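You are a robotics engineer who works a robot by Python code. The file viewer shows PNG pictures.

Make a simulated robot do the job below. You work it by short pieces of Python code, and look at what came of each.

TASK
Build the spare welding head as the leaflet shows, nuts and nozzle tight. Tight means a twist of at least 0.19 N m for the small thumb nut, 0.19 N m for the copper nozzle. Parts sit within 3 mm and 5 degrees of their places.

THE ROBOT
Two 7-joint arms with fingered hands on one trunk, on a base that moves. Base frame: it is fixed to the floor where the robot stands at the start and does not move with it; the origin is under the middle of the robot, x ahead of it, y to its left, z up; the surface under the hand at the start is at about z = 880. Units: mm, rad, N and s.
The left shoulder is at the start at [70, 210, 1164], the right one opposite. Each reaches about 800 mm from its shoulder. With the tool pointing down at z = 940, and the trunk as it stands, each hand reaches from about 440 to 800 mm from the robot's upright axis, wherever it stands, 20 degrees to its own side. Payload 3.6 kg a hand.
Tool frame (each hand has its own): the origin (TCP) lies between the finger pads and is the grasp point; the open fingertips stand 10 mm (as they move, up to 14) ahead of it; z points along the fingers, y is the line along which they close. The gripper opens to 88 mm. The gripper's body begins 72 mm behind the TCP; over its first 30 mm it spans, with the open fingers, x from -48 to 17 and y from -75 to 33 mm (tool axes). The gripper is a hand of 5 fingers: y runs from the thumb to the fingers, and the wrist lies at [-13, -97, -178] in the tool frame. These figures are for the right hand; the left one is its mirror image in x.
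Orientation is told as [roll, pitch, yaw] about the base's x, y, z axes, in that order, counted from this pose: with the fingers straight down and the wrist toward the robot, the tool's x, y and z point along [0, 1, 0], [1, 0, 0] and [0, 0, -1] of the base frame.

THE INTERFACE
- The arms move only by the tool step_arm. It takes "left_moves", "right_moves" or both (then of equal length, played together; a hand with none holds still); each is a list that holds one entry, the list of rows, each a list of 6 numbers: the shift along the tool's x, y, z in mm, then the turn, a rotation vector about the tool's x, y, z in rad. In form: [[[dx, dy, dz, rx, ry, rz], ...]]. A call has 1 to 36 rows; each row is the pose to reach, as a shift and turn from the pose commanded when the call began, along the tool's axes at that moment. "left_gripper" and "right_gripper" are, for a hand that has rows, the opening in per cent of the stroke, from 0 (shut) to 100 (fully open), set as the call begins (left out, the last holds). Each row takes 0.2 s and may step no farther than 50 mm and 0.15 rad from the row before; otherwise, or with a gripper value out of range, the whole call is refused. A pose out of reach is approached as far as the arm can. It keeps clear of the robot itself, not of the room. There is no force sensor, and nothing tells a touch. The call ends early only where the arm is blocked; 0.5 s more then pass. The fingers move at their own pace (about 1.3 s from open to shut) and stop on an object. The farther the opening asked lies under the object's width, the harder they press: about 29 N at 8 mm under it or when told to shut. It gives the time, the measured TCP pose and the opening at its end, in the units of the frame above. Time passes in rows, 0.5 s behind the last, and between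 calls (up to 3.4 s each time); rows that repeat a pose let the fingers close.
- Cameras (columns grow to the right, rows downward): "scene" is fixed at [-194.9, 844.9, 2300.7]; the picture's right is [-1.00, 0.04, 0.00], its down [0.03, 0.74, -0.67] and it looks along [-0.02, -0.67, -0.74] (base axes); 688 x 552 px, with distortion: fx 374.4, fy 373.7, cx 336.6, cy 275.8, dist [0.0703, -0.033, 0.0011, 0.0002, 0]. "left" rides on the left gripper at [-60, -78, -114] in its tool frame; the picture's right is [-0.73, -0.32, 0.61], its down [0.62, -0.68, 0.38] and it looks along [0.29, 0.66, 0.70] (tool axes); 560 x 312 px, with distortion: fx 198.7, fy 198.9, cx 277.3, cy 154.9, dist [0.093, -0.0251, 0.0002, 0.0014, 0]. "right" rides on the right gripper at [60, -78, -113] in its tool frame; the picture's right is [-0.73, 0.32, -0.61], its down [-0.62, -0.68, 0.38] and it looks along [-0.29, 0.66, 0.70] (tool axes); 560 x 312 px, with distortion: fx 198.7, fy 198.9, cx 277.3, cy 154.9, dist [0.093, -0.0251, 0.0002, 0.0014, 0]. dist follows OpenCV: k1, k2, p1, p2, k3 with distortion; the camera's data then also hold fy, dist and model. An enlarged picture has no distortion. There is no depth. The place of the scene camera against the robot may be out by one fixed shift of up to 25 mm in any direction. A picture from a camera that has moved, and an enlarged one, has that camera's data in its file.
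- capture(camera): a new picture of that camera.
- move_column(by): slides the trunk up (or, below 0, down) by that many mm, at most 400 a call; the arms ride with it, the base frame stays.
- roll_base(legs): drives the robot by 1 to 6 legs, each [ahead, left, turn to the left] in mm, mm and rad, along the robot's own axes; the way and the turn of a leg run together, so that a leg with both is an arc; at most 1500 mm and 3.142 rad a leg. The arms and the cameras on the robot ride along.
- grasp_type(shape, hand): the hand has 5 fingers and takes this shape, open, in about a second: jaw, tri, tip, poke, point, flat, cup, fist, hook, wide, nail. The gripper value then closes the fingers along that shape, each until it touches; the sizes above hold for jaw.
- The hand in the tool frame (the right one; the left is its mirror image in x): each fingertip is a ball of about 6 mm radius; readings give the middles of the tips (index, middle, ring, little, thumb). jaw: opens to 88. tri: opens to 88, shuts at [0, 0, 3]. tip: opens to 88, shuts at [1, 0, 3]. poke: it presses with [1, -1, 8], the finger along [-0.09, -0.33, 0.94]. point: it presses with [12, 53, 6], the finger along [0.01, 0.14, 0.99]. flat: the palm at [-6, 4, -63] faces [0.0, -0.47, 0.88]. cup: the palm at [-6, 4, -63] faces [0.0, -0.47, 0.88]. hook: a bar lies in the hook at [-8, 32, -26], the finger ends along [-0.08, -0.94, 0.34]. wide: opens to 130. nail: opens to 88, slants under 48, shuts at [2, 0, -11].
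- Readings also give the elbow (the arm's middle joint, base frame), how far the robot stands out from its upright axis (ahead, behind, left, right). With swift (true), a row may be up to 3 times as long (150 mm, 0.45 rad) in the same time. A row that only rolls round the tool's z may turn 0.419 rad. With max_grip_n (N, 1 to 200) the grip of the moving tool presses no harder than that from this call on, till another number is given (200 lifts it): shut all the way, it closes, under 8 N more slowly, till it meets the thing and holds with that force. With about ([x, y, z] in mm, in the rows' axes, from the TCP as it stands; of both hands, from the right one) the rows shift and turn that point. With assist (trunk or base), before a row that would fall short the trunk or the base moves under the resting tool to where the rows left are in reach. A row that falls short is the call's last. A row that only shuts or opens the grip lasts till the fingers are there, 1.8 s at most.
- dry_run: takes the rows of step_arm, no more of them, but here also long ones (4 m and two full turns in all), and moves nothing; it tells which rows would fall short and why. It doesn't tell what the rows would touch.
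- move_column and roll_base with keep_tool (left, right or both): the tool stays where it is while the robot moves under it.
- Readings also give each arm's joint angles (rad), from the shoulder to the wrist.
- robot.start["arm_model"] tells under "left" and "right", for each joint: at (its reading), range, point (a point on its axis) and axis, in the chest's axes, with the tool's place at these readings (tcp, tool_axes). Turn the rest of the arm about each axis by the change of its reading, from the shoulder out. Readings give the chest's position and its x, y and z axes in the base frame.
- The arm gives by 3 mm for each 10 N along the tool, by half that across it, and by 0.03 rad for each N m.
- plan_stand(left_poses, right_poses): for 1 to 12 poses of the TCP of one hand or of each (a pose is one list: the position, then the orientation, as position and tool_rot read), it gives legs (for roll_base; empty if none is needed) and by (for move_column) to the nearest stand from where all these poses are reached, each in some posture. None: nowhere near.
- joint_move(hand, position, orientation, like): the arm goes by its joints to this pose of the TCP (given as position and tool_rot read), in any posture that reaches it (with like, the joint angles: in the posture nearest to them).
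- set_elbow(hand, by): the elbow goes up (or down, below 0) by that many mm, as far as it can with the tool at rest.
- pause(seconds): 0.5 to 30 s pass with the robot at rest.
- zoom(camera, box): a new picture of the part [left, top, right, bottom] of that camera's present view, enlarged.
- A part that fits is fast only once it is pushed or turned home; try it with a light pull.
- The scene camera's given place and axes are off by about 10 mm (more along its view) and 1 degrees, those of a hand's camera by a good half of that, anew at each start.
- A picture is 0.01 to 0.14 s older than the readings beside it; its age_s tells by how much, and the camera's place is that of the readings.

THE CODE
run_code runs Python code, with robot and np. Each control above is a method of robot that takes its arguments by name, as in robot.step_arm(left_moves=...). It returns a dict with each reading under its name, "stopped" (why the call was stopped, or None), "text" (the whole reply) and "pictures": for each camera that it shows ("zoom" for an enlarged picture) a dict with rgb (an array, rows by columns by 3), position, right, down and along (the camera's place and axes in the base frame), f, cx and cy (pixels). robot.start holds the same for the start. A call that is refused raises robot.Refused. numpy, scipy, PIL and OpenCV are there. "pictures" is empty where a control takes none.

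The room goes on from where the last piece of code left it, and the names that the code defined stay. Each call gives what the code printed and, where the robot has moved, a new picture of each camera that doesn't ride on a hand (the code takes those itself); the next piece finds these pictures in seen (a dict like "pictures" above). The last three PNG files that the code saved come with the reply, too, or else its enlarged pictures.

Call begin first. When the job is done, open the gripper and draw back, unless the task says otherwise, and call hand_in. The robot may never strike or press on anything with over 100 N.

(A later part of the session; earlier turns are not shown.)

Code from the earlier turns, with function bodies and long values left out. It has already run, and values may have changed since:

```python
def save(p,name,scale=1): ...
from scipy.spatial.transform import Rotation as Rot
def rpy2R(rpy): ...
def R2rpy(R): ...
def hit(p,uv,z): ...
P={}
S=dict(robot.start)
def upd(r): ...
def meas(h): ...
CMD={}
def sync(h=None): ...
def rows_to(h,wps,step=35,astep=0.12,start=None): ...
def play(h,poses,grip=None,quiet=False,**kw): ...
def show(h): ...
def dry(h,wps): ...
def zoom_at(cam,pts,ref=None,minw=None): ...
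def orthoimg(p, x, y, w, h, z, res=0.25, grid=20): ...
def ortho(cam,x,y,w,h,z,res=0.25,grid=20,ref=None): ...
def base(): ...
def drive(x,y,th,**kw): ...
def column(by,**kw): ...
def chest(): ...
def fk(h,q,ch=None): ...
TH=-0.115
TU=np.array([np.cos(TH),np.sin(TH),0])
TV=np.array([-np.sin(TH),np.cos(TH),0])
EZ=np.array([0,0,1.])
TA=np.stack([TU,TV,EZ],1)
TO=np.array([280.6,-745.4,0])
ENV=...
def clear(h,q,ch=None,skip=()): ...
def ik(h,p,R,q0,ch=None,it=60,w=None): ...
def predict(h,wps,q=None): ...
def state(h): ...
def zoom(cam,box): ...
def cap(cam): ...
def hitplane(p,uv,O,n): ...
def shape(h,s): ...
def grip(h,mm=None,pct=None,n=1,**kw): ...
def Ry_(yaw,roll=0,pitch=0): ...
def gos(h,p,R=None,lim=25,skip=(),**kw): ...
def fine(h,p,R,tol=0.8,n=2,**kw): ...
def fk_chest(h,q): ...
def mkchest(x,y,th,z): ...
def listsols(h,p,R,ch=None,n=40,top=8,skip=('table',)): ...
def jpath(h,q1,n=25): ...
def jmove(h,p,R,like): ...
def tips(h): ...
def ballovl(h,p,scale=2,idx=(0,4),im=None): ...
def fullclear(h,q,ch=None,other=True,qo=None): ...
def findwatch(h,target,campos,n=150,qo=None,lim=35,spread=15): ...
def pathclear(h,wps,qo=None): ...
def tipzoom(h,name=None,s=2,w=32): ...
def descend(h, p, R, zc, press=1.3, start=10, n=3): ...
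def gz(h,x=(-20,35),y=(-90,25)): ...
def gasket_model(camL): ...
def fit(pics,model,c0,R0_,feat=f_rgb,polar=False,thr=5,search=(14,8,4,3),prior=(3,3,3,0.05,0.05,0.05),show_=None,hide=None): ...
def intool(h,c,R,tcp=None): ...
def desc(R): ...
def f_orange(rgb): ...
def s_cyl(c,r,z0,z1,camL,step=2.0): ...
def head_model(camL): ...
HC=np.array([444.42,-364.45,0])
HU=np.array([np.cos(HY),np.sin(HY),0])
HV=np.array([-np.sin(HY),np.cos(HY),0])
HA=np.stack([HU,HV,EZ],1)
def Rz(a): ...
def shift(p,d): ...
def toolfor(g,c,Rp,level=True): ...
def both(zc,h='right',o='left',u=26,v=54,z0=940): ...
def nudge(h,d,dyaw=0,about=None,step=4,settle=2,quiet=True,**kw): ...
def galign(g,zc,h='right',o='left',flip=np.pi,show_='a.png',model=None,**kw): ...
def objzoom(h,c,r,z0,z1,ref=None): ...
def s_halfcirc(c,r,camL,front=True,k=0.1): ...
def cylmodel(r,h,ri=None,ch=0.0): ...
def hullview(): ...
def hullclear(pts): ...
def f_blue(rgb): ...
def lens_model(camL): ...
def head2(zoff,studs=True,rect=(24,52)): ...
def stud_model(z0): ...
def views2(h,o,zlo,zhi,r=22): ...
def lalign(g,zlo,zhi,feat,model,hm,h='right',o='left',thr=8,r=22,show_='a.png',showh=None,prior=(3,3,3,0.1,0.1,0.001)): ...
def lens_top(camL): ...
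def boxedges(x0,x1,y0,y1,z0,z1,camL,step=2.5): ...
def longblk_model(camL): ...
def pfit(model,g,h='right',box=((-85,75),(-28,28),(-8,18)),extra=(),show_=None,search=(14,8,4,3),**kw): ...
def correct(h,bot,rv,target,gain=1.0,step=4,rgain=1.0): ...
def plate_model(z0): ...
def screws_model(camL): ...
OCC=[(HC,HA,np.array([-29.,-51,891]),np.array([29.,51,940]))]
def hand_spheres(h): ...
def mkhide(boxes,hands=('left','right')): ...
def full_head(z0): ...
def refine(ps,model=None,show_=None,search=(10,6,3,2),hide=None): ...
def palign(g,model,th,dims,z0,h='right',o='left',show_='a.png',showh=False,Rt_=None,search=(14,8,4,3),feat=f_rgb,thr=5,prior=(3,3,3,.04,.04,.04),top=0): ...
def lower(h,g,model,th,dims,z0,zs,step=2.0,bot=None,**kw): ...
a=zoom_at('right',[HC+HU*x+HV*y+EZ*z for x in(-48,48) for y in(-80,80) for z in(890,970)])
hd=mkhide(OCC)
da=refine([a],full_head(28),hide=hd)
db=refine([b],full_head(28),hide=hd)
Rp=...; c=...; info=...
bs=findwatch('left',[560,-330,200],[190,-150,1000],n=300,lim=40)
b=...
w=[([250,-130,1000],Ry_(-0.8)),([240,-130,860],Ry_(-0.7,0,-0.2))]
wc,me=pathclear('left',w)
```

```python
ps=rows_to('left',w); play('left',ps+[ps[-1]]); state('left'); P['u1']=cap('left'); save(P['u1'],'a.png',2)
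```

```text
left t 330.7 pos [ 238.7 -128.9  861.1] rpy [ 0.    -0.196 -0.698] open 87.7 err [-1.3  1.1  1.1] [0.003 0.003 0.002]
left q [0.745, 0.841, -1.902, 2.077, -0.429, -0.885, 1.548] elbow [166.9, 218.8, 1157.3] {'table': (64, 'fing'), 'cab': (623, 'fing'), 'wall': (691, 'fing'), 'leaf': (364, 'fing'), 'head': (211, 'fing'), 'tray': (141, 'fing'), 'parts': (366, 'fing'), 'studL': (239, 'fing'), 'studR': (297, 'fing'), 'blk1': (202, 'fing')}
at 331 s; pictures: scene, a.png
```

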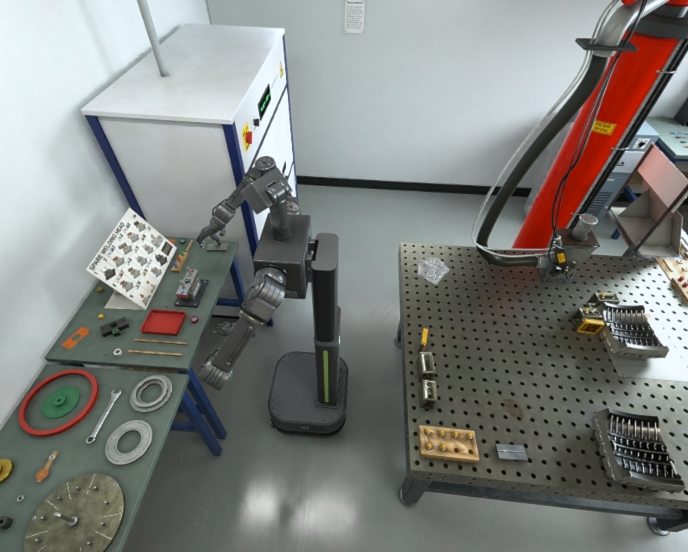

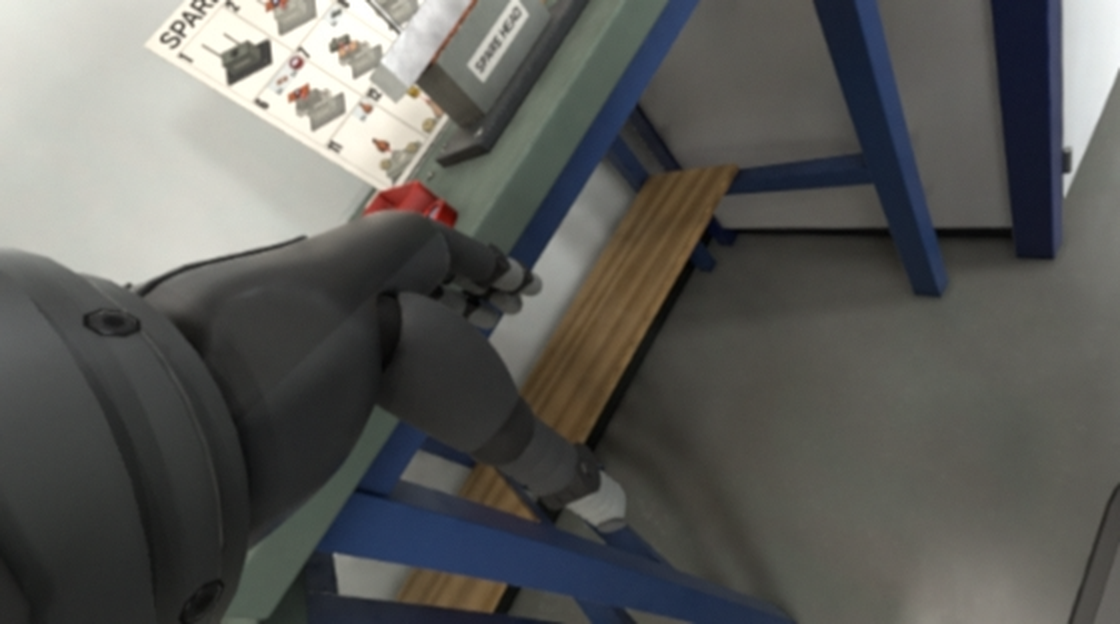

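```python
u=P['u1']
def TL_(X): return (TA.T@(np.array(X).reshape(3)-TO)).round()
foot=hit(u,(930/2,295/2),0)[0]; print('right foot',foot,TL_(foot))
for n,uv in [('rail top at leg',(862,153)),('shelf front right',(739,166)),('shelf rear right',(655,174))]:
    X=hitplane(u,np.array(uv)/2,foot,TV)[0]; print(n,X,TL_(X))
zs_=hitplane(u,np.array((739,166))/2,foot,TV)[0][2]
for uv in[(584,442),(530,510)]: X=hit(u,np.array(uv)/2,zs_)[0]; print('shelf front',X,TL_(X))
X=hit(u,(790/2,620/2),0)[0]; print('left foot',X,TL_(X))
print('left legs from scene',TL_([438,22,0]),TL_([451,109,0]))
gos('left',[250,-130,1010],Ry_(-0.8),quiet=True,lim=15) if False else None
ps=rows_to('left',[([250,-130,1000],Ry_(-0.8)),([330,-100,1130],Ry_(-0.5))]); play('left',ps); state('left')
```

```text
right foot [ 330.803 -694.896   -0.   ] [44. 56. -0.]
rail top at leg [ 355.341 -697.73   409.585] [ 69.  56. 410.]
shelf front right [ 547.353 -719.909  421.917] [262.  56. 422.]
shelf rear right [ 749.574 -743.268  436.141] [466.  56. 436.]
shelf front [ 621.552 -119.555  421.917] [267. 661. 422.]
shelf front [674.6    20.643 421.917] [303. 806. 422.]
left foot [414.419 -20.028   0.   ] [ 50. 736.   0.]
left legs from scene [ 68. 780.   0.] [ 71. 868.   0.]
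left t 333.3 pos [ 329.7  -98.7 1129.4] rpy [-0.004  0.005 -0.503] open 87.7 err [-0.3  1.3 -0.6] [-0.001  0.006 -0.003]
left q [1.576, 1.018, -1.658, 2.429, 0.927, -1.21, 1.162] elbow [210.9, 246.6, 1325.5] {'table': (258, 'fing'), 'cab': (645, 'cam'), 'wall': (598, 'fing'), 'leaf': (385, 'fing'), 'head': (286, 'fing'), 'tray': (245, 'fing'), 'parts': (460, 'fing'), 'studL': (248, 'fing'), 'studR': (315, 'fing'), 'blk1': (253, 'fing')}
at 333 s; pictures: scene
```

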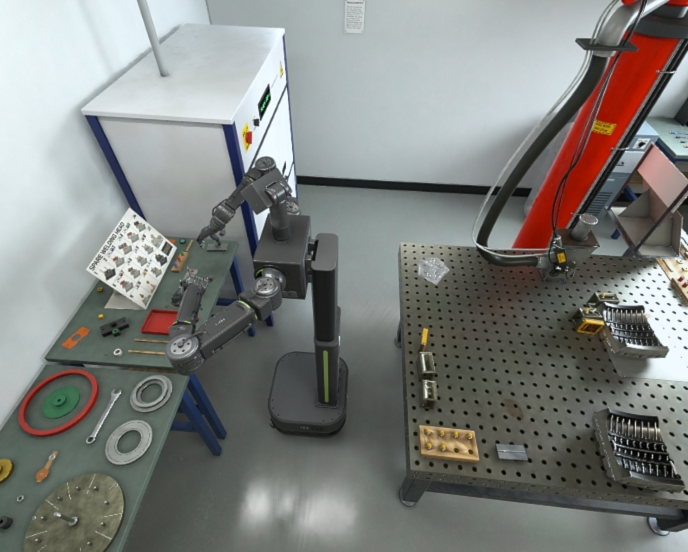

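```python
s=P['s3']
for n,uv,z in [('column foot FL',(722,730),200),('column foot RL',(803,730),200),('base top front',(545,720),200),('base bottom left',(680,840),20),('base top left',(680,806),200),('base top left',(680,806),150)]:
    print(n,hit(s,np.array(uv)/1.6,z).round())
def stand(u,v,th=TH,z=1400): p=TO+u*TU+v*TV; return (p[0],p[1],th,z)
DS=stand(0,410); print(DS); chd=mkchest(*DS)
for h,sg in(('right',-1),('left',1)):
    for q in ([2.3,0.2,-2.2,1.9,1.4,-1.2,1.7],[2.0,0.2,-2.0,2.0,1.0,-1.0,1.5],[1.6,0.3,-1.9,2.1,0.8,-1.0,1.5],[1.2,0.2,-2.9+0.5,2.0,0.5,-0.8,1.5],[1.0,0.15,-0.3,2.0,0,0,0]):
        q=np.array(q); p,R,pts,_=fk_chest(h,q); print(h,q,p.round(),R2rpy(R).round(2),pts[3].round(),{k:v for k,v in clear(h,q,chd).items() if v[0]<120})
```

```text
column foot FL [[-21. 113. 200.]]
column foot RL [[-146.  118.  200.]]
base top front [[252.  88. 200.]]
base bottom left [[ 55. 218.  20.]]
base top left [[ 38. 221. 200.]]
base top left [[ 43. 206. 150.]]
(np.float64(327.6461422414022), np.float64(-338.1081384311715), -0.115, 1400)
right [ 2.3  0.2 -2.2  1.9  1.4 -1.2  1.7] [ 512.  -41. -115.] [-0.2  -0.08 -0.1 ] [ 307. -246.  192.] {'wall': (65, 'fing')}
right [ 2.   0.2 -2.   2.   1.  -1.   1.5] [ 459.   75. -175.] [-0.1  -0.09  0.55] [ 351. -244.  117.] {'wall': (117, 'fing'), 'leaf': (94, 'fing')}
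right [ 1.6  0.3 -1.9  2.1  0.8 -1.   1.5] [ 383.   88. -264.] [0.14 0.03 0.64] [ 370. -273.    0.] {'leaf': (6, 'fing')}
right [ 1.2  0.2 -2.4  2.   0.5 -0.8  1.5] [ 190.   -5. -496.] [0.2  0.41 0.96] [ 344. -251. -129.] {'table': (16, 'fing'), 'leaf': (45, 'fing'), 'head': (42, 'fing'), 'tray': (41, 'fing'), 'studL': (22, 'cam'), 'studR': (37, 'cam'), 'blk1': (38, 'palm')}
right [ 1.    0.15 -0.3   2.    0.    0.    0.  ] [473. -73. 304.] [-2.67 -0.76  2.85] [ 340. -246. -140.] {'leaf': (94, 'upper')}
left [ 2.3  0.2 -2.2  1.9  1.4 -1.2  1.7] [ 512.   44. -115.] [ 0.2  -0.08  0.1 ] [307. 250. 191.] {'wall': (65, 'fing')}
left [ 2.   0.2 -2.   2.   1.  -1.   1.5] [ 459.  -73. -174.] [ 0.1  -0.09 -0.55] [351. 247. 117.] {'wall': (117, 'fing'), 'leaf': (94, 'fing')}
left [ 1.6  0.3 -1.9  2.1  0.8 -1.   1.5] [ 383.  -85. -264.] [-0.14  0.02 -0.64] [369. 276.  -0.] {'leaf': (9, 'fing')}
left [ 1.2  0.2 -2.4  2.   0.5 -0.8  1.5] [ 190.    7. -496.] [-0.21  0.41 -0.97] [ 344.  253. -130.] {'table': (16, 'fing'), 'leaf': (45, 'fing'), 'head': (42, 'fing'), 'tray': (63, 'fing'), 'studL': (17, 'cam'), 'studR': (44, 'cam'), 'blk1': (38, 'palm')}
left [ 1.    0.15 -0.3   2.    0.    0.    0.  ] [474.  77. 304.] [ 2.68 -0.76 -2.85] [ 340.  249. -141.] {}
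at 333 s; pictures: none, as the robot has not moved
```

```python
im,_=orthoimg(P['l2'],800,-140,260,260,881,0.4,20),0; im.save('a.png')
g3=np.array([886.,-136.,876.5]); d3=np.array([np.cos(1.086),np.sin(1.086),0])
for st in (stand(0,420),stand(-60,420),stand(-15,400,TH-0.4)):
    ch=mkchest(*st); print(np.round(st,2))
    for nm,p_,y_ in [('end far',g3+35*d3,1.086),('end near',g3-35*d3,1.086),('centre',g3,-0.485)]:
        print(' ',nm); listsols('left',p_,Ry_(y_),ch,n=25,top=2)
```

```text
[ 328.79 -328.17   -0.12 1400.  ]
  end far
   [ 0.4  -0.06  0.08  1.01 -0.73 -1.2   1.34] m 0.21 elbow [ 564. -160. 1130.] {'wall': (33, 'cam'), 'leaf': (53, 'fore')}
   [ 0.44 -0.23  0.42  1.01 -1.   -1.06  1.21] m 0.17 elbow [ 567. -203. 1140.] {'wall': (33, 'cam'), 'leaf': (37, 'fore')}
  end near
   [ 1.25  0.24 -2.39  1.12 -2.07  1.12 -0.58] m 0.18 elbow [ 706. -104. 1286.] {'wall': (58, 'cam'), 'leaf': (17, 'fore')}
   [ 0.32 -0.26  0.16  1.12 -0.94 -1.21  1.34] m 0.14 elbow [ 532. -214. 1127.] {'wall': (58, 'cam'), 'leaf': (-9, 'fore')}
  centre
   [ 0.62  0.75 -1.21  1.25  0.81 -0.43  0.3 ] m 0.98 elbow [ 591.   45. 1209.] {'wall': (39, 'fing')}
   [ 0.44  0.67 -0.86  1.25  0.8  -0.55  0.05] m 0.86 elbow [ 566.   32. 1178.] {'wall': (39, 'fing')}
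[ 269.19 -321.29   -0.12 1400.  ]
  end far
   [ 0.81  0.06 -0.48  0.34 -0.3  -1.06  1.66] m 0.31 elbow [ 600. -141. 1207.] {'wall': (33, 'cam'), 'leaf': (59, 'fore')}
   [ 0.81  0.07 -0.51  0.34 -0.28 -1.06  1.67] m 0.31 elbow [ 600. -141. 1207.] {'wall': (33, 'cam'), 'leaf': (59, 'fore')}
  end near
   [ 1.11  0.15 -2.14  0.67  1.05 -1.1   2.21] m 0.31 elbow [ 629. -128. 1249.] {'wall': (58, 'cam'), 'leaf': (10, 'fore')}
   [ 1.04  0.18 -1.91  0.68  0.85 -1.17  2.17] m 0.25 elbow [ 622. -120. 1236.] {'wall': (58, 'cam'), 'leaf': (11, 'fore')}
  centre
   [ 0.61  0.49 -0.82  0.89  1.   -0.56 -0.27] m 0.85 elbow [ 551.  -14. 1181.] {'wall': (39, 'fing')}
   [ 0.68  0.54 -1.03  0.89  1.1  -0.48 -0.18] m 0.85 elbow [ 561.   -4. 1195.] {'wall': (39, 'fing')}
[ 311.6  -346.32   -0.52 1400.  ]
  end far
   [ 0.34 -0.12  0.93  1.33  2.28  1.01 -2.2 ] m 0.28 elbow [ 572. -267. 1117.] {'wall': (33, 'cam'), 'leaf': (8, 'fore'), 'studL': (97, 'upper')}
   [ 1.12 -0.14  2.18  1.33 -1.54 -0.23  0.43] m 0.27 elbow [ 701. -344. 1253.] {'wall': (33, 'cam'), 'leaf': (-26, 'fore')}
  end near
   [ 0.18 -0.18  0.65  1.45 -0.83 -1.17  1.13] m 0.22 elbow [ 526. -267. 1105.] {'wall': (58, 'cam'), 'leaf': (-25, 'fore'), 'studL': (58, 'upper'), 'blk1': (85, 'upper')}
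   [ 0.19 -0.19  0.67  1.45 -0.85 -1.16  1.12] m 0.21 elbow [ 526. -271. 1106.] {'wall': (58, 'cam'), 'leaf': (-26, 'fore'), 'studL': (57, 'upper'), 'blk1': (86, 'upper')}
  centre
   [ 0.04  1.17 -0.81  1.42  0.54 -0.22  0.79] m 1.10 elbow [ 633.   31. 1263.] {'wall': (39, 'fing')}
   [ 0.14  1.2  -0.95  1.42  0.38 -0.2   1.01] m 1.10 elbow [ 643.   29. 1271.] {'wall': (39, 'fing')}
at 333 s; pictures: a.png
```

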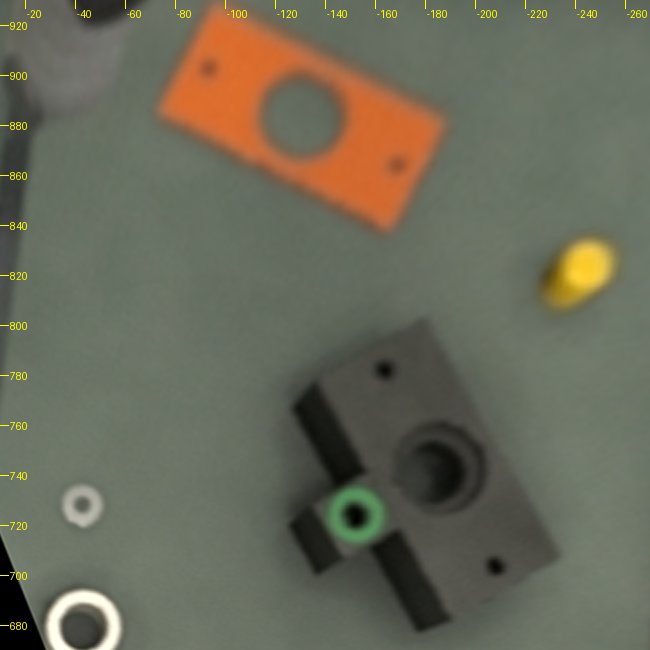

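```python
column(1400-S['chest position'][2]-2)
def relpose(p,rpy,ch=None):
    c,C=ch or chest(); return c+C@np.array(p,float),C@rpy2R(rpy)
qR=np.array([2.15,0.3,-2.15,2.25,1.1,-1.2,1.8]); p,R,pts,_=fk('right',qR); print(fk_chest('right',qR)[0].round(),R2rpy(fk_chest('right',qR)[1]),pts[3])
print(jpath('right',qR)); print(clear('right',qR,chd))
pL,RL=relpose([400,230,-170],[0,0,-0.2]); print(predict('left',[(pL,RL)]))
qL=predict('left',[(pL,RL)])['q']; print(clear('left',qL,chd),fullclear('left',qL,qo=qR))
```

```text
chest [-97.7, -170.2, 1400.7] None
[ 425.  -34. -187.] [-0.191 -0.01   0.2  ] [ 194.104 -484.434 1551.989]
({'table': (330, 'fing'), 'cab': (95, 'upper'), 'wall': (572, 'fing'), 'leaf': (383, 'fing'), 'head': (278, 'fing'), 'tray': (325, 'fing'), 'parts': (296, 'fing'), 'studL': (216, 'fing'), 'studR': (208, 'fing'), 'blk1': (254, 'fing')}, array([ 308., -429., 1202.]), array([ 326., -256., 1216.]))
{'table': (343, 'fing'), 'cab': (120, 'upper'), 'wall': (148, 'fing'), 'leaf': (75, 'fing'), 'head': (389, 'cam'), 'tray': (378, 'fing'), 'parts': (354, 'fing'), 'studL': (330, 'cam'), 'studR': (340, 'cam'), 'blk1': (369, 'cam')}
{'q': array([ 1.67,  1.39, -1.65,  2.5 ,  1.07, -1.19,  1.01]), 'miss': np.float64(0.0), 'table': (335, 'fing'), 'cab': (666, 'cam'), 'wall': (599, 'fing'), 'leaf': (431, 'fing'), 'head': (360, 'fing'), 'tray': (321, 'fing'), 'parts': (524, 'fing'), 'studL': (313, 'fing'), 'studR': (375, 'fing'), 'blk1': (327, 'fing')}
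{'table': (355, 'fing'), 'cab': (612, 'upper'), 'wall': (172, 'fing'), 'leaf': (143, 'fing'), 'head': (433, 'cam'), 'tray': (362, 'fing'), 'parts': (520, 'fing'), 'studL': (363, 'upper'), 'studR': (405, 'upper'), 'blk1': (403, 'upper')} {'table': 333.04752329493795, 'cab': 730.9120260137636, 'wall': 607.3525577081944, 'leaf': 464.41015620940215, 'head': 404.8046062690807, 'tray': 332.0118231451239, 'parts': 585.0294361791074, 'studL': 366.05092870606666, 'studR': 435.2016971062757, 'blk1': 370.40109253458814, 'arm': 107.99347561653212, 'torso': 127.96725621956907, 'headcam': 219.4152800412029}
at 335 s; pictures: scene
```

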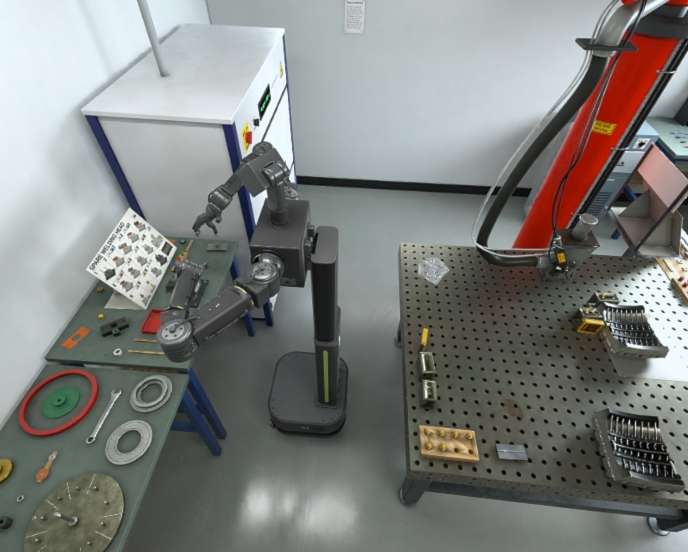

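```python
qR=np.array([2.3,0.3,-2.15,2.25,1.1,-1.2,1.8]); p,R,_,_=fk('right',qR); print(clear('right',qR,chd))
gos('left',pL,RL,quiet=True)
jmove('right',p,R,qR)
def drivecheck(x,y,th,n=12):
    b=base(); z=S['chest position'][2]; w={}
    for t in np.linspace(0,1,n):
        for ch in (mkchest(b[0]+(x-b[0])*t,b[1]+(y-b[1])*t,b[2],z),mkchest(x,y,b[2]+(th-b[2])*t,z)):
            for h in('left','right'):
                for k,v in fullclear(h,S[h+'_joint angles'],ch,other=False).items():
                    if k in ENV: w[h[0]+':'+k]=min(w.get(h[0]+':'+k,1e9),round(v))
    return {k:v for k,v in w.items() if v<90}
def sdrive(st,lim=35):
    w=drivecheck(*st[:3]); print('drive clearance',w)
    assert all(v>=lim for v in w.values())
    r=drive(*st[:3]); upd(robot.pause(seconds=0.8)); sync(); print('u,v',TL_([*base()[:2],0]),base()); return r
sdrive(stand(-400,412))
sdrive(stand(-150,412))
```

```text
{'table': (401, 'fing'), 'cab': (130, 'upper'), 'wall': (131, 'fing'), 'leaf': (135, 'fing'), 'head': (426, 'upper'), 'tray': (434, 'cam'), 'parts': (411, 'fing'), 'studL': (368, 'cam'), 'studR': (351, 'upper'), 'blk1': (395, 'upper')}
None
right t 339.0 pos [ 342.9 -259.1 1268.5] rpy [-0.218 -0.154  0.082] open 61.7 err [-0.4  0.3  0.6] [0.002 0.001 0.003]
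right q [2.293, 0.309, -2.135, 2.257, 1.101, -1.215, 1.794] elbow [168.8, -486.0, 1586.0] {'table': (402, 'fing'), 'cab': (242, 'upper'), 'wall': (575, 'fing'), 'leaf': (414, 'fing'), 'head': (348, 'fing'), 'tray': (381, 'fing'), 'parts': (439, 'fing'), 'studL': (275, 'fing'), 'studR': (299, 'fing'), 'blk1': (323, 'fing')}
drive clearance {}
base [ -70.9   -288.2     -0.107] None
u,v [-402.  414.    0.] [ -70.9   -288.2     -0.107]
drive clearance {}
base [ 173.3   -322.5     -0.119] None
u,v [-155.  408.    0.] [ 173.3   -322.5     -0.119]
at 346 s; pictures: scene
```

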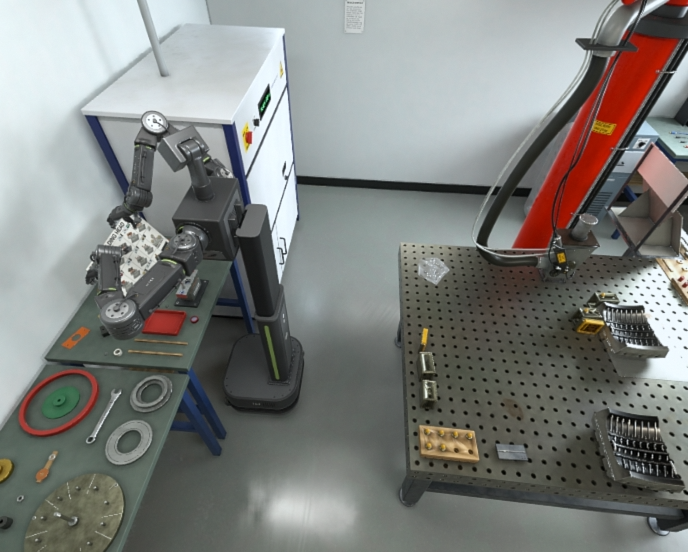

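```python
sdrive(stand(-30,410))
save(zoom('scene',[130,230,290,400]),'a.png',1.4)
P['d1r']=cap('right'); P['d1l']=cap('left'); save(P['d1r'],'b.png',2); save(P['d1l'],'c.png',2)
```

```text
drive clearance {}
base [ 303.2   -330.7     -0.123] None
u,v [-25. 415.   0.] [ 303.2   -330.7     -0.123]
at 349 s; pictures: scene, a.png, b.png, c.png
```

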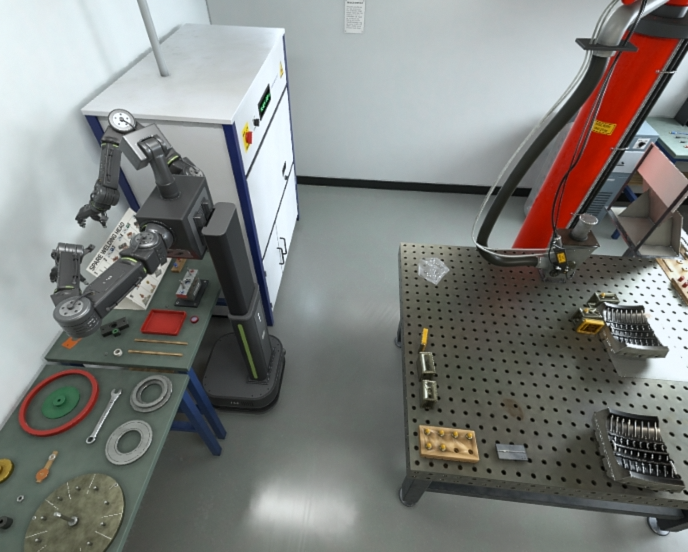

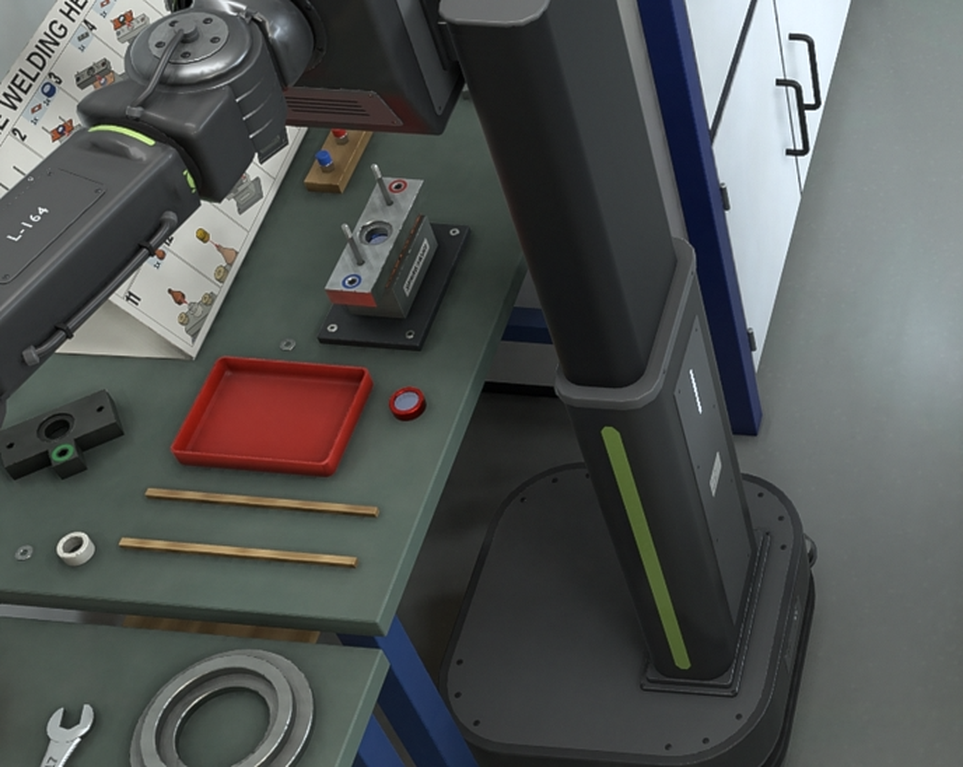

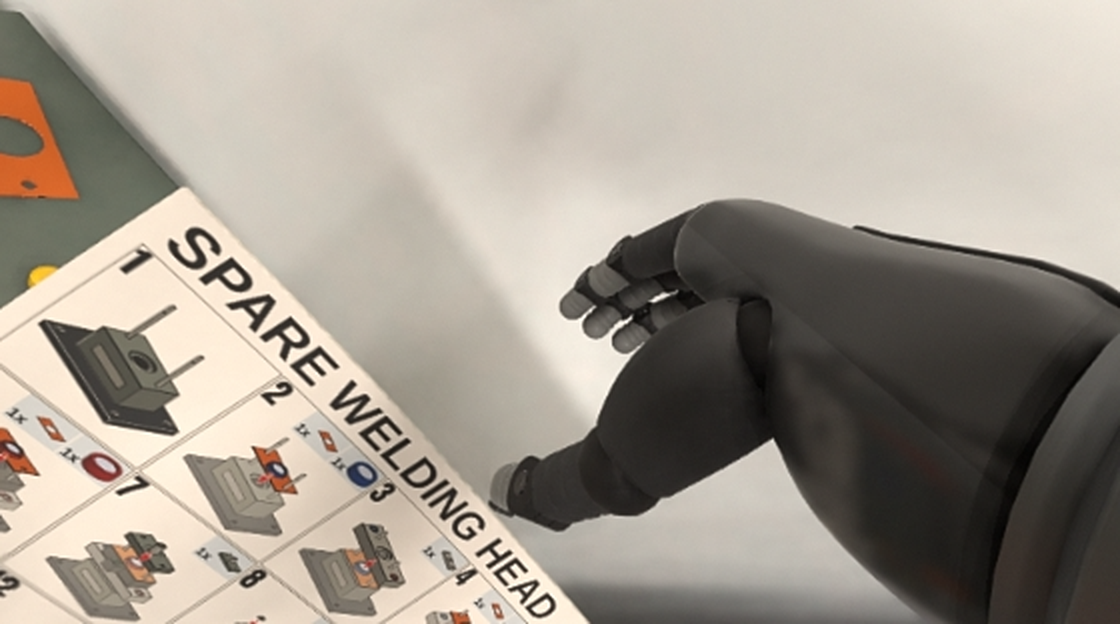

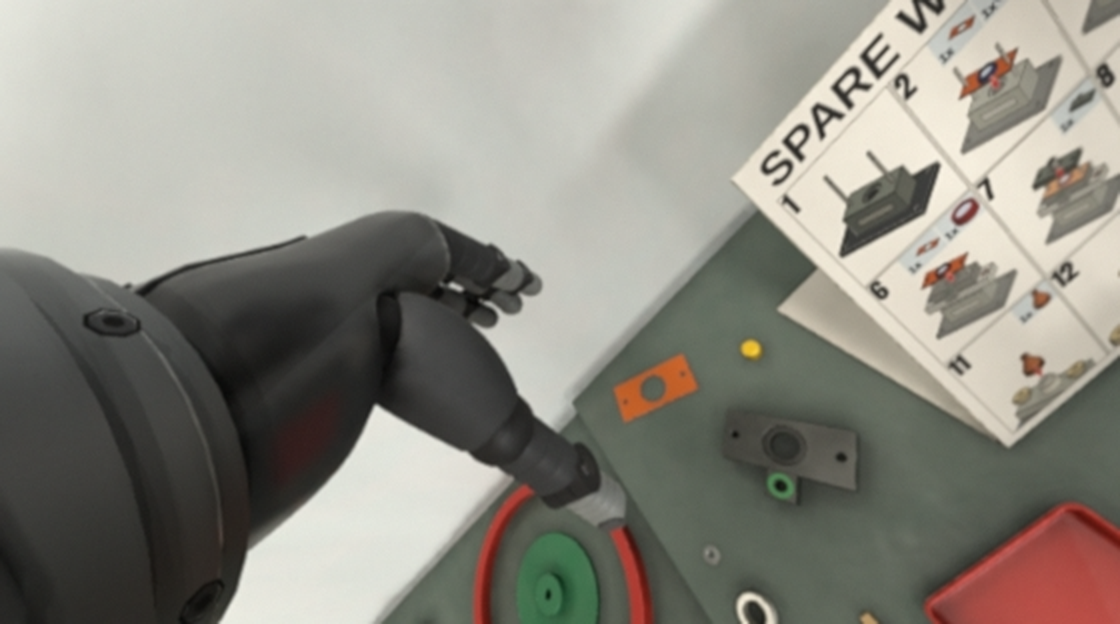

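```python
ENV['wall']=(TO,TA,[605,-2000,0],[900,2000,3000])
for h,cp,tg in [('right',[800,-470,1300],[845,-560,885]),('left',[850,-200,1150],[850,-520,885])]:
    bs=findwatch(h,tg,cp,n=500,lim=35,spread=10); print(h,len(bs))
    for b in bs[:4]: print('   ',round(b[0],2),b[1].round(),R2rpy(b[2]).round(2),b[3].round(2),{k:round(v) for k,v in b[4].items() if v<80},pathclear(h,[(b[1],b[2])])[1],min(pathclear(h,[(b[1],b[2])])[0].values()))
    if h=='right': bsr=bs
    else: bsl=bs
```

```text
right 81
    1.28 [ 814. -552. 1201.] [-0.01  0.02 -0.67] [ 2.1   0.52 -2.3   1.93  1.23 -1.21  1.99] {'cab': 57, 'wall': 40, 'leaf': 43} 0.0 40
    1.16 [ 796. -568. 1191.] [-0.25  0.29 -0.59] [ 2.09  0.46 -2.34  1.73  1.6  -1.22  1.49] {'cab': 72, 'wall': 45, 'leaf': 43} 0.0 43
    1.04 [ 781. -579. 1193.] [-0.33  0.32 -0.57] [ 2.12  0.46 -2.37  1.75  1.63 -1.26  1.42] {'cab': 72, 'wall': 58, 'leaf': 45} 0.0 45
    1.01 [ 808. -557. 1192.] [-0.13  0.24 -0.84] [ 2.06  0.47 -2.28  1.72  1.58 -1.27  1.81] {'cab': 71, 'wall': 45, 'leaf': 45} 0.0 45
left 43
    1.79 [ 805. -198. 1009.] [-0.47  0.8   0.31] [ 1.2   0.91 -1.73  1.53  1.66 -0.85  1.26] {'table': 75, 'leaf': 66} 0.0 65
    1.75 [ 827. -215.  999.] [-0.52  0.68  0.5 ] [ 1.16  0.9  -1.72  1.62  1.29 -0.71  1.74] {'table': 67, 'wall': 73, 'leaf': 64} 0.0 53
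    1.73 [ 812. -207.  996.] [-0.46  0.74  0.12] [ 1.2   0.82 -1.74  1.43  1.69 -0.86  1.04] {'table': 63, 'wall': 75, 'leaf': 69} 0.0 63
    1.72 [ 814. -208. 1002.] [-0.58  0.88  0.17] [ 1.16  0.83 -1.7   1.36  1.88 -0.88  1.02] {'table': 65, 'wall': 67, 'leaf': 68} 0.0 64
at 349 s; pictures: none, as the robot has not moved
```

```python
def gsteps(h,wps,lim=25,chunk=5,step=30,astep=0.1,skip=(),**kw):
    # plays in short pieces and checks the true posture after each
    ps=rows_to(h,wps,step,astep); 
    for i in range(0,len(ps),chunk):
        ch=ps[i:i+chunk]; q=np.array(S[h+'_joint angles']); w={}
        for p,R in ch:
            q,ep,er=ik(h,p,R,q)
            for k,v in clear(h,q).items():
                if k not in skip and v[0]<w.get(k,(1e9,))[0]: w[k]=v
        bad={k:v for k,v in w.items() if v[0]<lim}
        if bad: print('HALT',bad); state(h); return False
        r=play(h,ch+([ch[-1]]*2 if i+chunk>=len(ps) else []),quiet=True,**kw)
        if r['stopped']: state(h); return False
    show(h); print('  ',S[h+'_joint angles'],{k:v for k,v in clear(h,S[h+'_joint angles']).items() if v[0]<80}); return True
RSTOW=CMD['right']
t,R=bsr[1][1]+[0,10,25],bsr[1][2]
if gsteps('right',[(t,R)],lim=30):
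    ref=cap('right'); P['d2r']=ref; save(ref,'a.png',2)
    im,z=ortho('right',850,-570,480,180,885,0.35,20,ref); im.save('b.png')
```

```text
right t 351.6 pos [ 796.6 -558.8 1214.6] rpy [-0.253  0.296 -0.585] open 61.7 err [ 0.3 -0.5 -1.6] [0.002 0.004 0.001]
   [2.1, 0.473, -2.255, 1.731, 1.613, -1.311, 1.482] {'cab': (71, 'upper'), 'wall': (53, 'fing')}
at 352 s; pictures: scene, a.png, b.png
```

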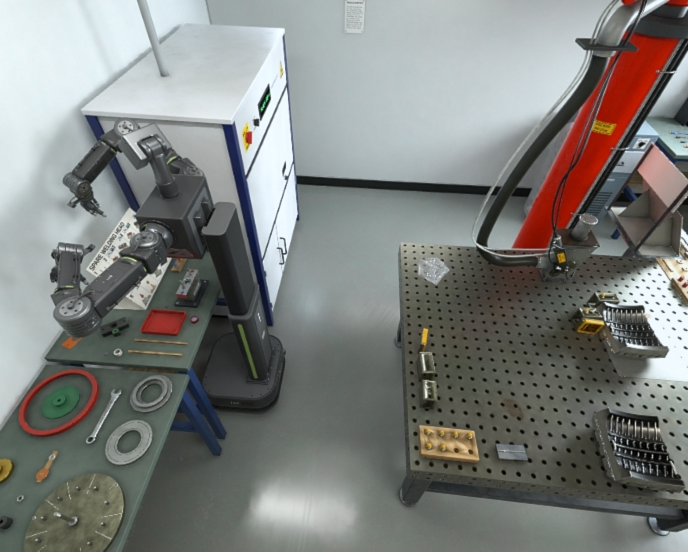

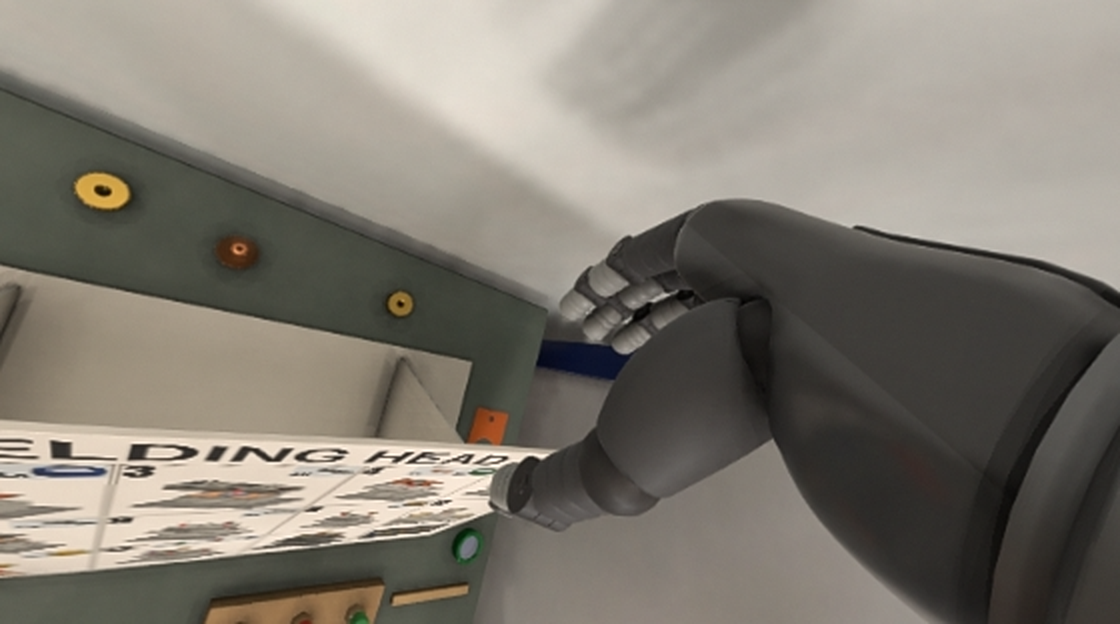

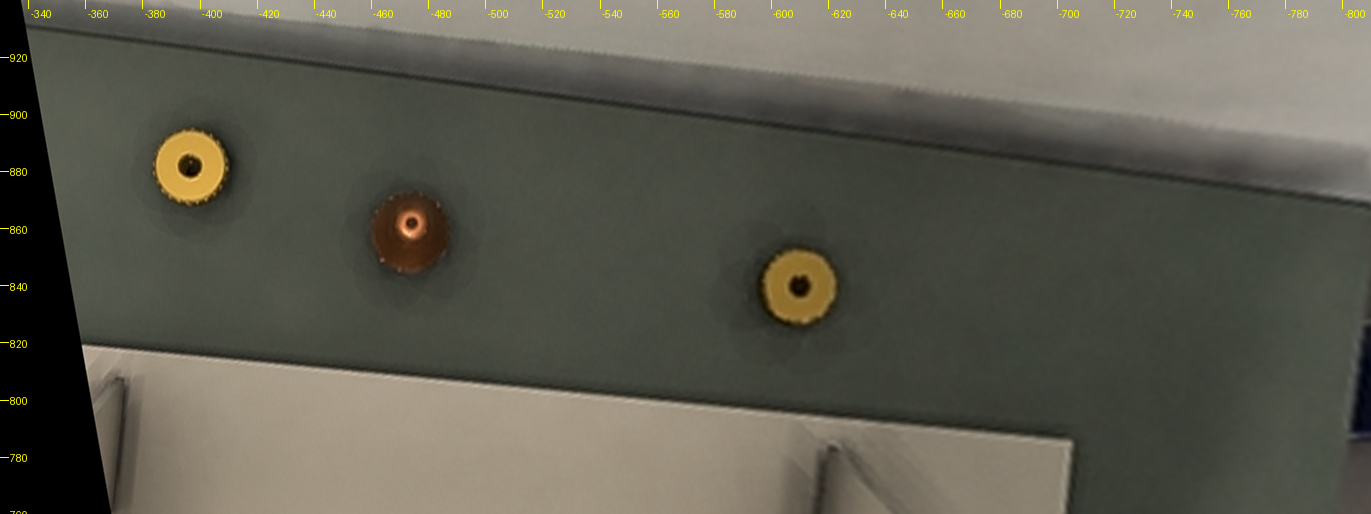

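```python
zN={k:objzoom('right',c_,18,880,915,ref) for k,c_ in dict(nutA=(881.5,-397),noz=(858.5,-473.7),nutB=(839.5,-609.5)).items()}
WA=np.stack([Rz(-0.1325)[:,0],Rz(-0.1325)[:,1],EZ],1); ENV['wall']=(TO,WA,[604,-2000,0],[900,2000,3000])
ENV['gusL']=(np.array([808,-371.5,0.]),np.stack([Rz(-0.096)[:,0],Rz(-0.096)[:,1],EZ],1),[-150,-4,880],[0,4,1040])
ENV['gusR']=(np.array([784,-621,0.]),np.stack([Rz(-0.096)[:,0],Rz(-0.096)[:,1],EZ],1),[-150,-4,880],[0,4,1040])
gsteps('right',[RSTOW],lim=30)
shape('left','nail'); grip('left',49,n=1,max_grip_n=200)
R=Ry_(-0.5); t=np.array([884,-133,881.])-R@np.array([-70,20,150]); print(t)
ok=gsteps('left',[(t+[-30,0,50],R),(t,R)],lim=25)
ref=cap('left'); im,z=ortho('left',884,-133,140,130,881,0.16,10,ref); im.save('a.png'); P['g3a']=z
c3,R3,info=fit([z],gasket_model,[884,-131,881.4],Rz(1.086-np.pi/2),f_orange,True,8,search=(25,12,5,3),prior=(5,5,.3,.002,.002,.1),show_='b.png'); print(c3,desc(R3),info)
```

```text
right t 354.4 pos [ 746.4 -419.4 1267.5] rpy [-0.221 -0.154  0.082] open 61.7 err [ 1.  -0.3  0.1] [-0.003 -0.001 -0.   ]
   [2.295, 0.302, -2.143, 2.248, 1.101, -1.206, 1.794] {}
left nail None 86.0 [[0.3, 48.3, 2.2], [7.1, -3.1, -36.2], [21.3, -7.3, -42.1], [29.8, -7.4, -47.9], [0.5, -49.8, 1.7]]
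left opening 48.9 [[-0.4, 30.7, -9.6], [7.4, -3.1, -39.3], [0.5, -31.1, -11.1]]
[ 900.008  -61.981 1031.   ]
HALT {'wall': (21, 'fing')}
left q [1.435, 1.36, -1.71, 2.07, 1.049, -0.775, 0.609] elbow [524.2, 149.9, 1384.8] {'table': (265, 'fing'), 'cab': (618, 'upper'), 'wall': (102, 'fing'), 'leaf': (170, 'fing'), 'head': (415, 'cam'), 'tray': (321, 'fing'), 'parts': (535, 'cam'), 'studL': (370, 'upper'), 'studR': (413, 'upper'), 'blk1': (386, 'cam'), 'gusL': (279, 'fing'), 'gusR': (514, 'cam')}
[ 883.134 -130.506  881.425] yaw -0.4735 tilt [ 0. -0.] [(267, 253)]
at 360 s; pictures: scene, a.png, b.png
```

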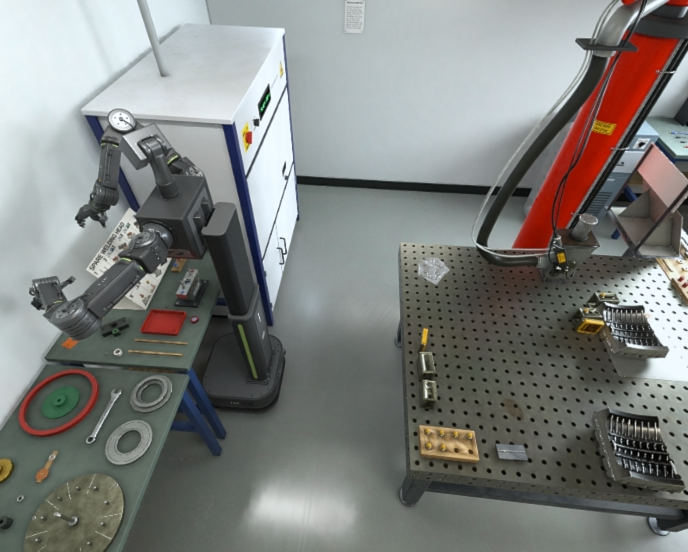

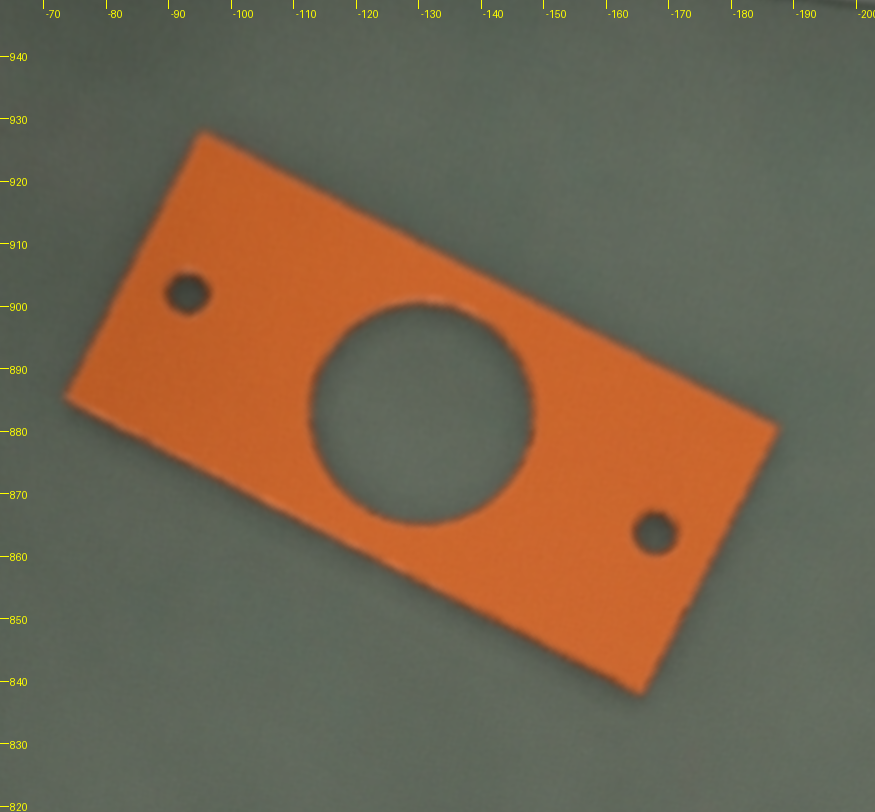

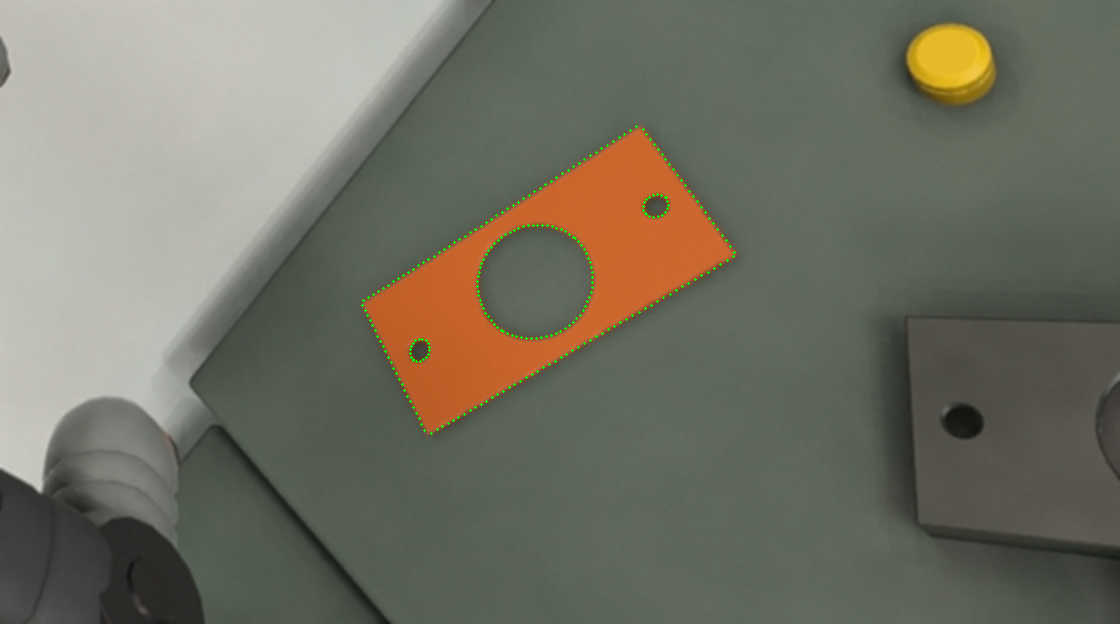

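```python
Rg=Ry_(-0.4735); pg=np.array([883.1,-130.5,877.0])
SK=('table','parts')
ok=gsteps('left',[(pg+[-15,0,100],Rg),(pg+[0,0,30],Rg)],lim=18,skip=SK)
fine('left',pg+[0,0,16],Rg)
z=tipzoom('left'); T_=tips('left')
ballovl('left',z,2).save('a.png')
z2=zoom_at('left',[[883+a,-130+b,881] for a in(-45,45) for b in(-55,55)])
c3,R3,info=fit([z2],gasket_model,c3,R3,f_orange,True,8,search=(25,12,5,3),prior=(5,5,1,.002,.002,.1),show_='b.png',hide=mkhide([])); print(c3,desc(R3),info)
```

```text
left t 363.1 pos [ 884.6 -132.5  907.4] rpy [ 0.001  0.001 -0.479] open 48.9 err [ 1.5 -2.   0.4] [ 0.001  0.    -0.006]
   [1.052, 0.81, -1.824, 1.286, 0.789, -0.291, 0.738] {'table': (36, 'fing'), 'wall': (29, 'fing')}
left at [ 883.5 -130.   892.3] off [ 0.4  0.5 -0.7] [ 0.004 -0.    -0.002] open 48.9
[ 881.623 -130.265  880.833] yaw -0.4700 tilt [ 0.    -0.001] [(177, 172)]
at 365 s; pictures: scene, a.png, b.png
```

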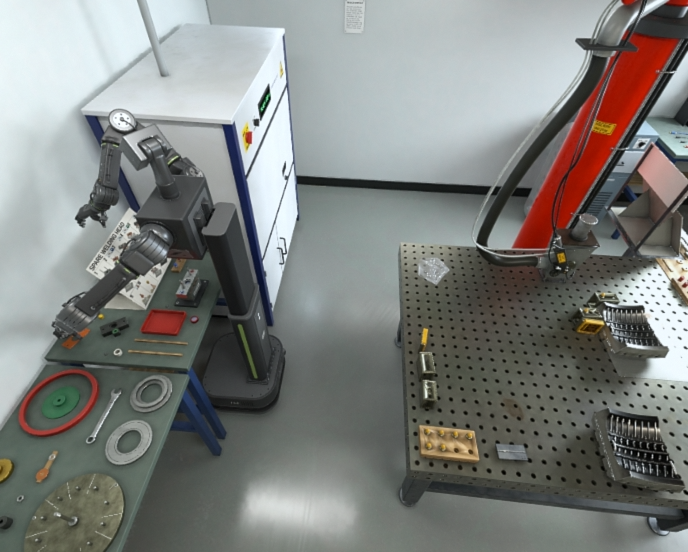

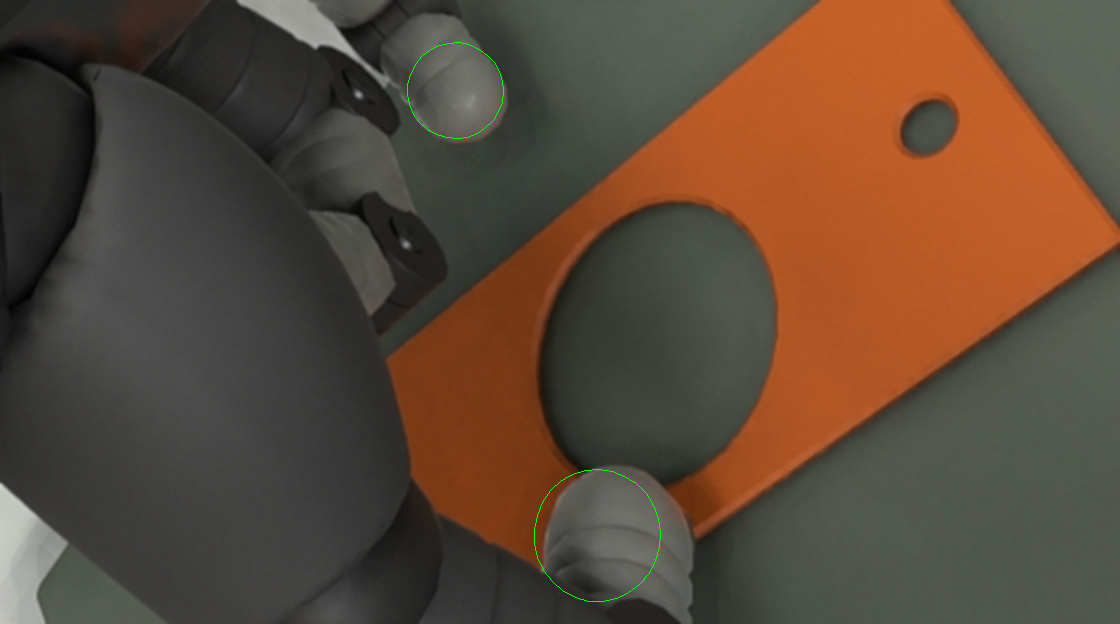

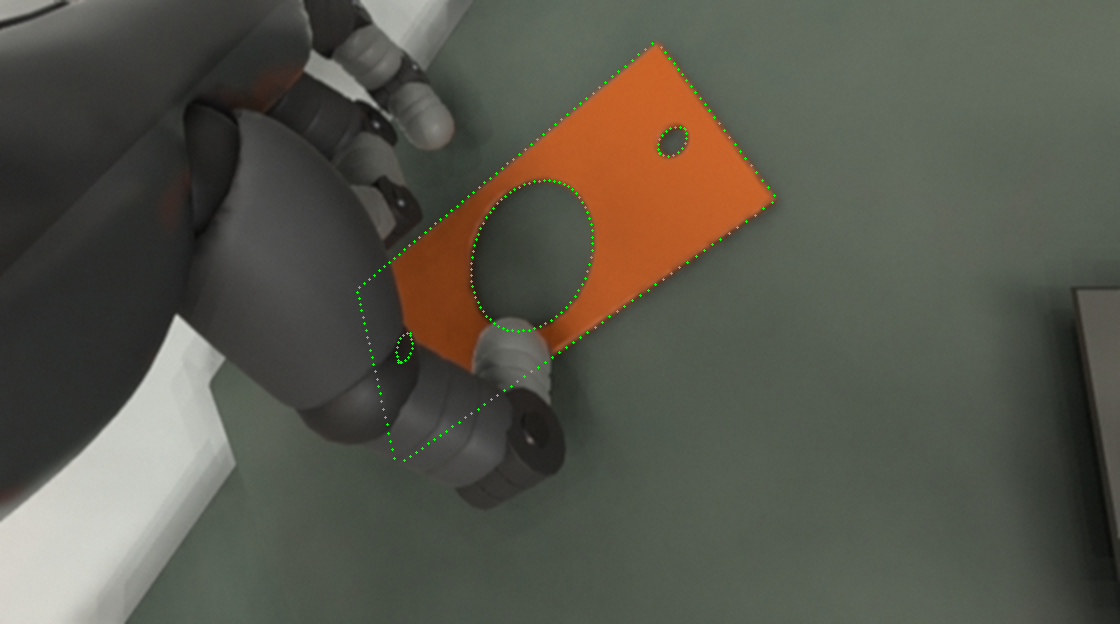

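```python
pg[:2]=[882.1,-130.4]
c=descend('left',pg,Rg,877.0,press=1.6)
grip('left',pct=0,n=5,max_grip_n=8)
nudge('left',[0,0,4],step=1,settle=1); nudge('left',[0,0,10],step=3,settle=1)
def gzc(h):
    p,R=meas(h); return zoom_at(h,[p+R@np.array([a,b,-4.5]) for a in(-55,55) for b in(-26,26)])
def gfit(h,g0,show_=None,zoomf=None):
    z=(zoomf or gz)(h); t,R=z['tcp']; a,b=g0
    c,Rp,info=fit([z],gasket_model,t+R@a,R@b,f_orange,True,8,search=(16,8,4,3),show_=show_,hide=mkhide([],(h,)),prior=(2,2,1,.1,.1,.05))
    a,b2=intool(h,c,Rp,z['tcp']); print('t',S['t'],'in hand',a.round(2),'tilt',Rp[:2,2].round(3),'dyaw %.3f'%Rot.from_matrix(b2@b.T).as_rotvec()[2],info,'open',S[h+'_opening']); return a,b2
g3=(np.array([0,0,-5.]),Rg.T@Rz(-0.47))
for i in range(4):
    g3=gfit('left',g3,'a.png',gzc)
    if i<3: upd(robot.pause(seconds=4))
```

```text
descend: bias [ 1.  -0.5 -1.5] now [ 881.3 -129.6  876. ] cmd [ 882.1 -130.4  875.4]
left opening 41.8 [[-0.5, 26.3, -10.0], [6.3, -3.4, -47.7], [-0.8, -26.9, -11.2]]
t 372.4 in hand [-2.31 -0.26 -5.18] tilt [ 0.009 -0.032] dyaw -0.008 [(152, 141)] open 41.1
t 376.4 in hand [-1.92  0.19 -5.11] tilt [ 0.012 -0.039] dyaw 0.012 [(153, 143)] open 41.5
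t 380.4 in hand [-2.62  0.51 -5.36] tilt [ 0.025 -0.022] dyaw -0.028 [(153, 141)] open 41.4
t 384.4 in hand [-1.88  0.71 -5.19] tilt [ 0.022 -0.039] dyaw 0.027 [(151, 144)] open 41.9
at 384 s; pictures: scene, a.png
```

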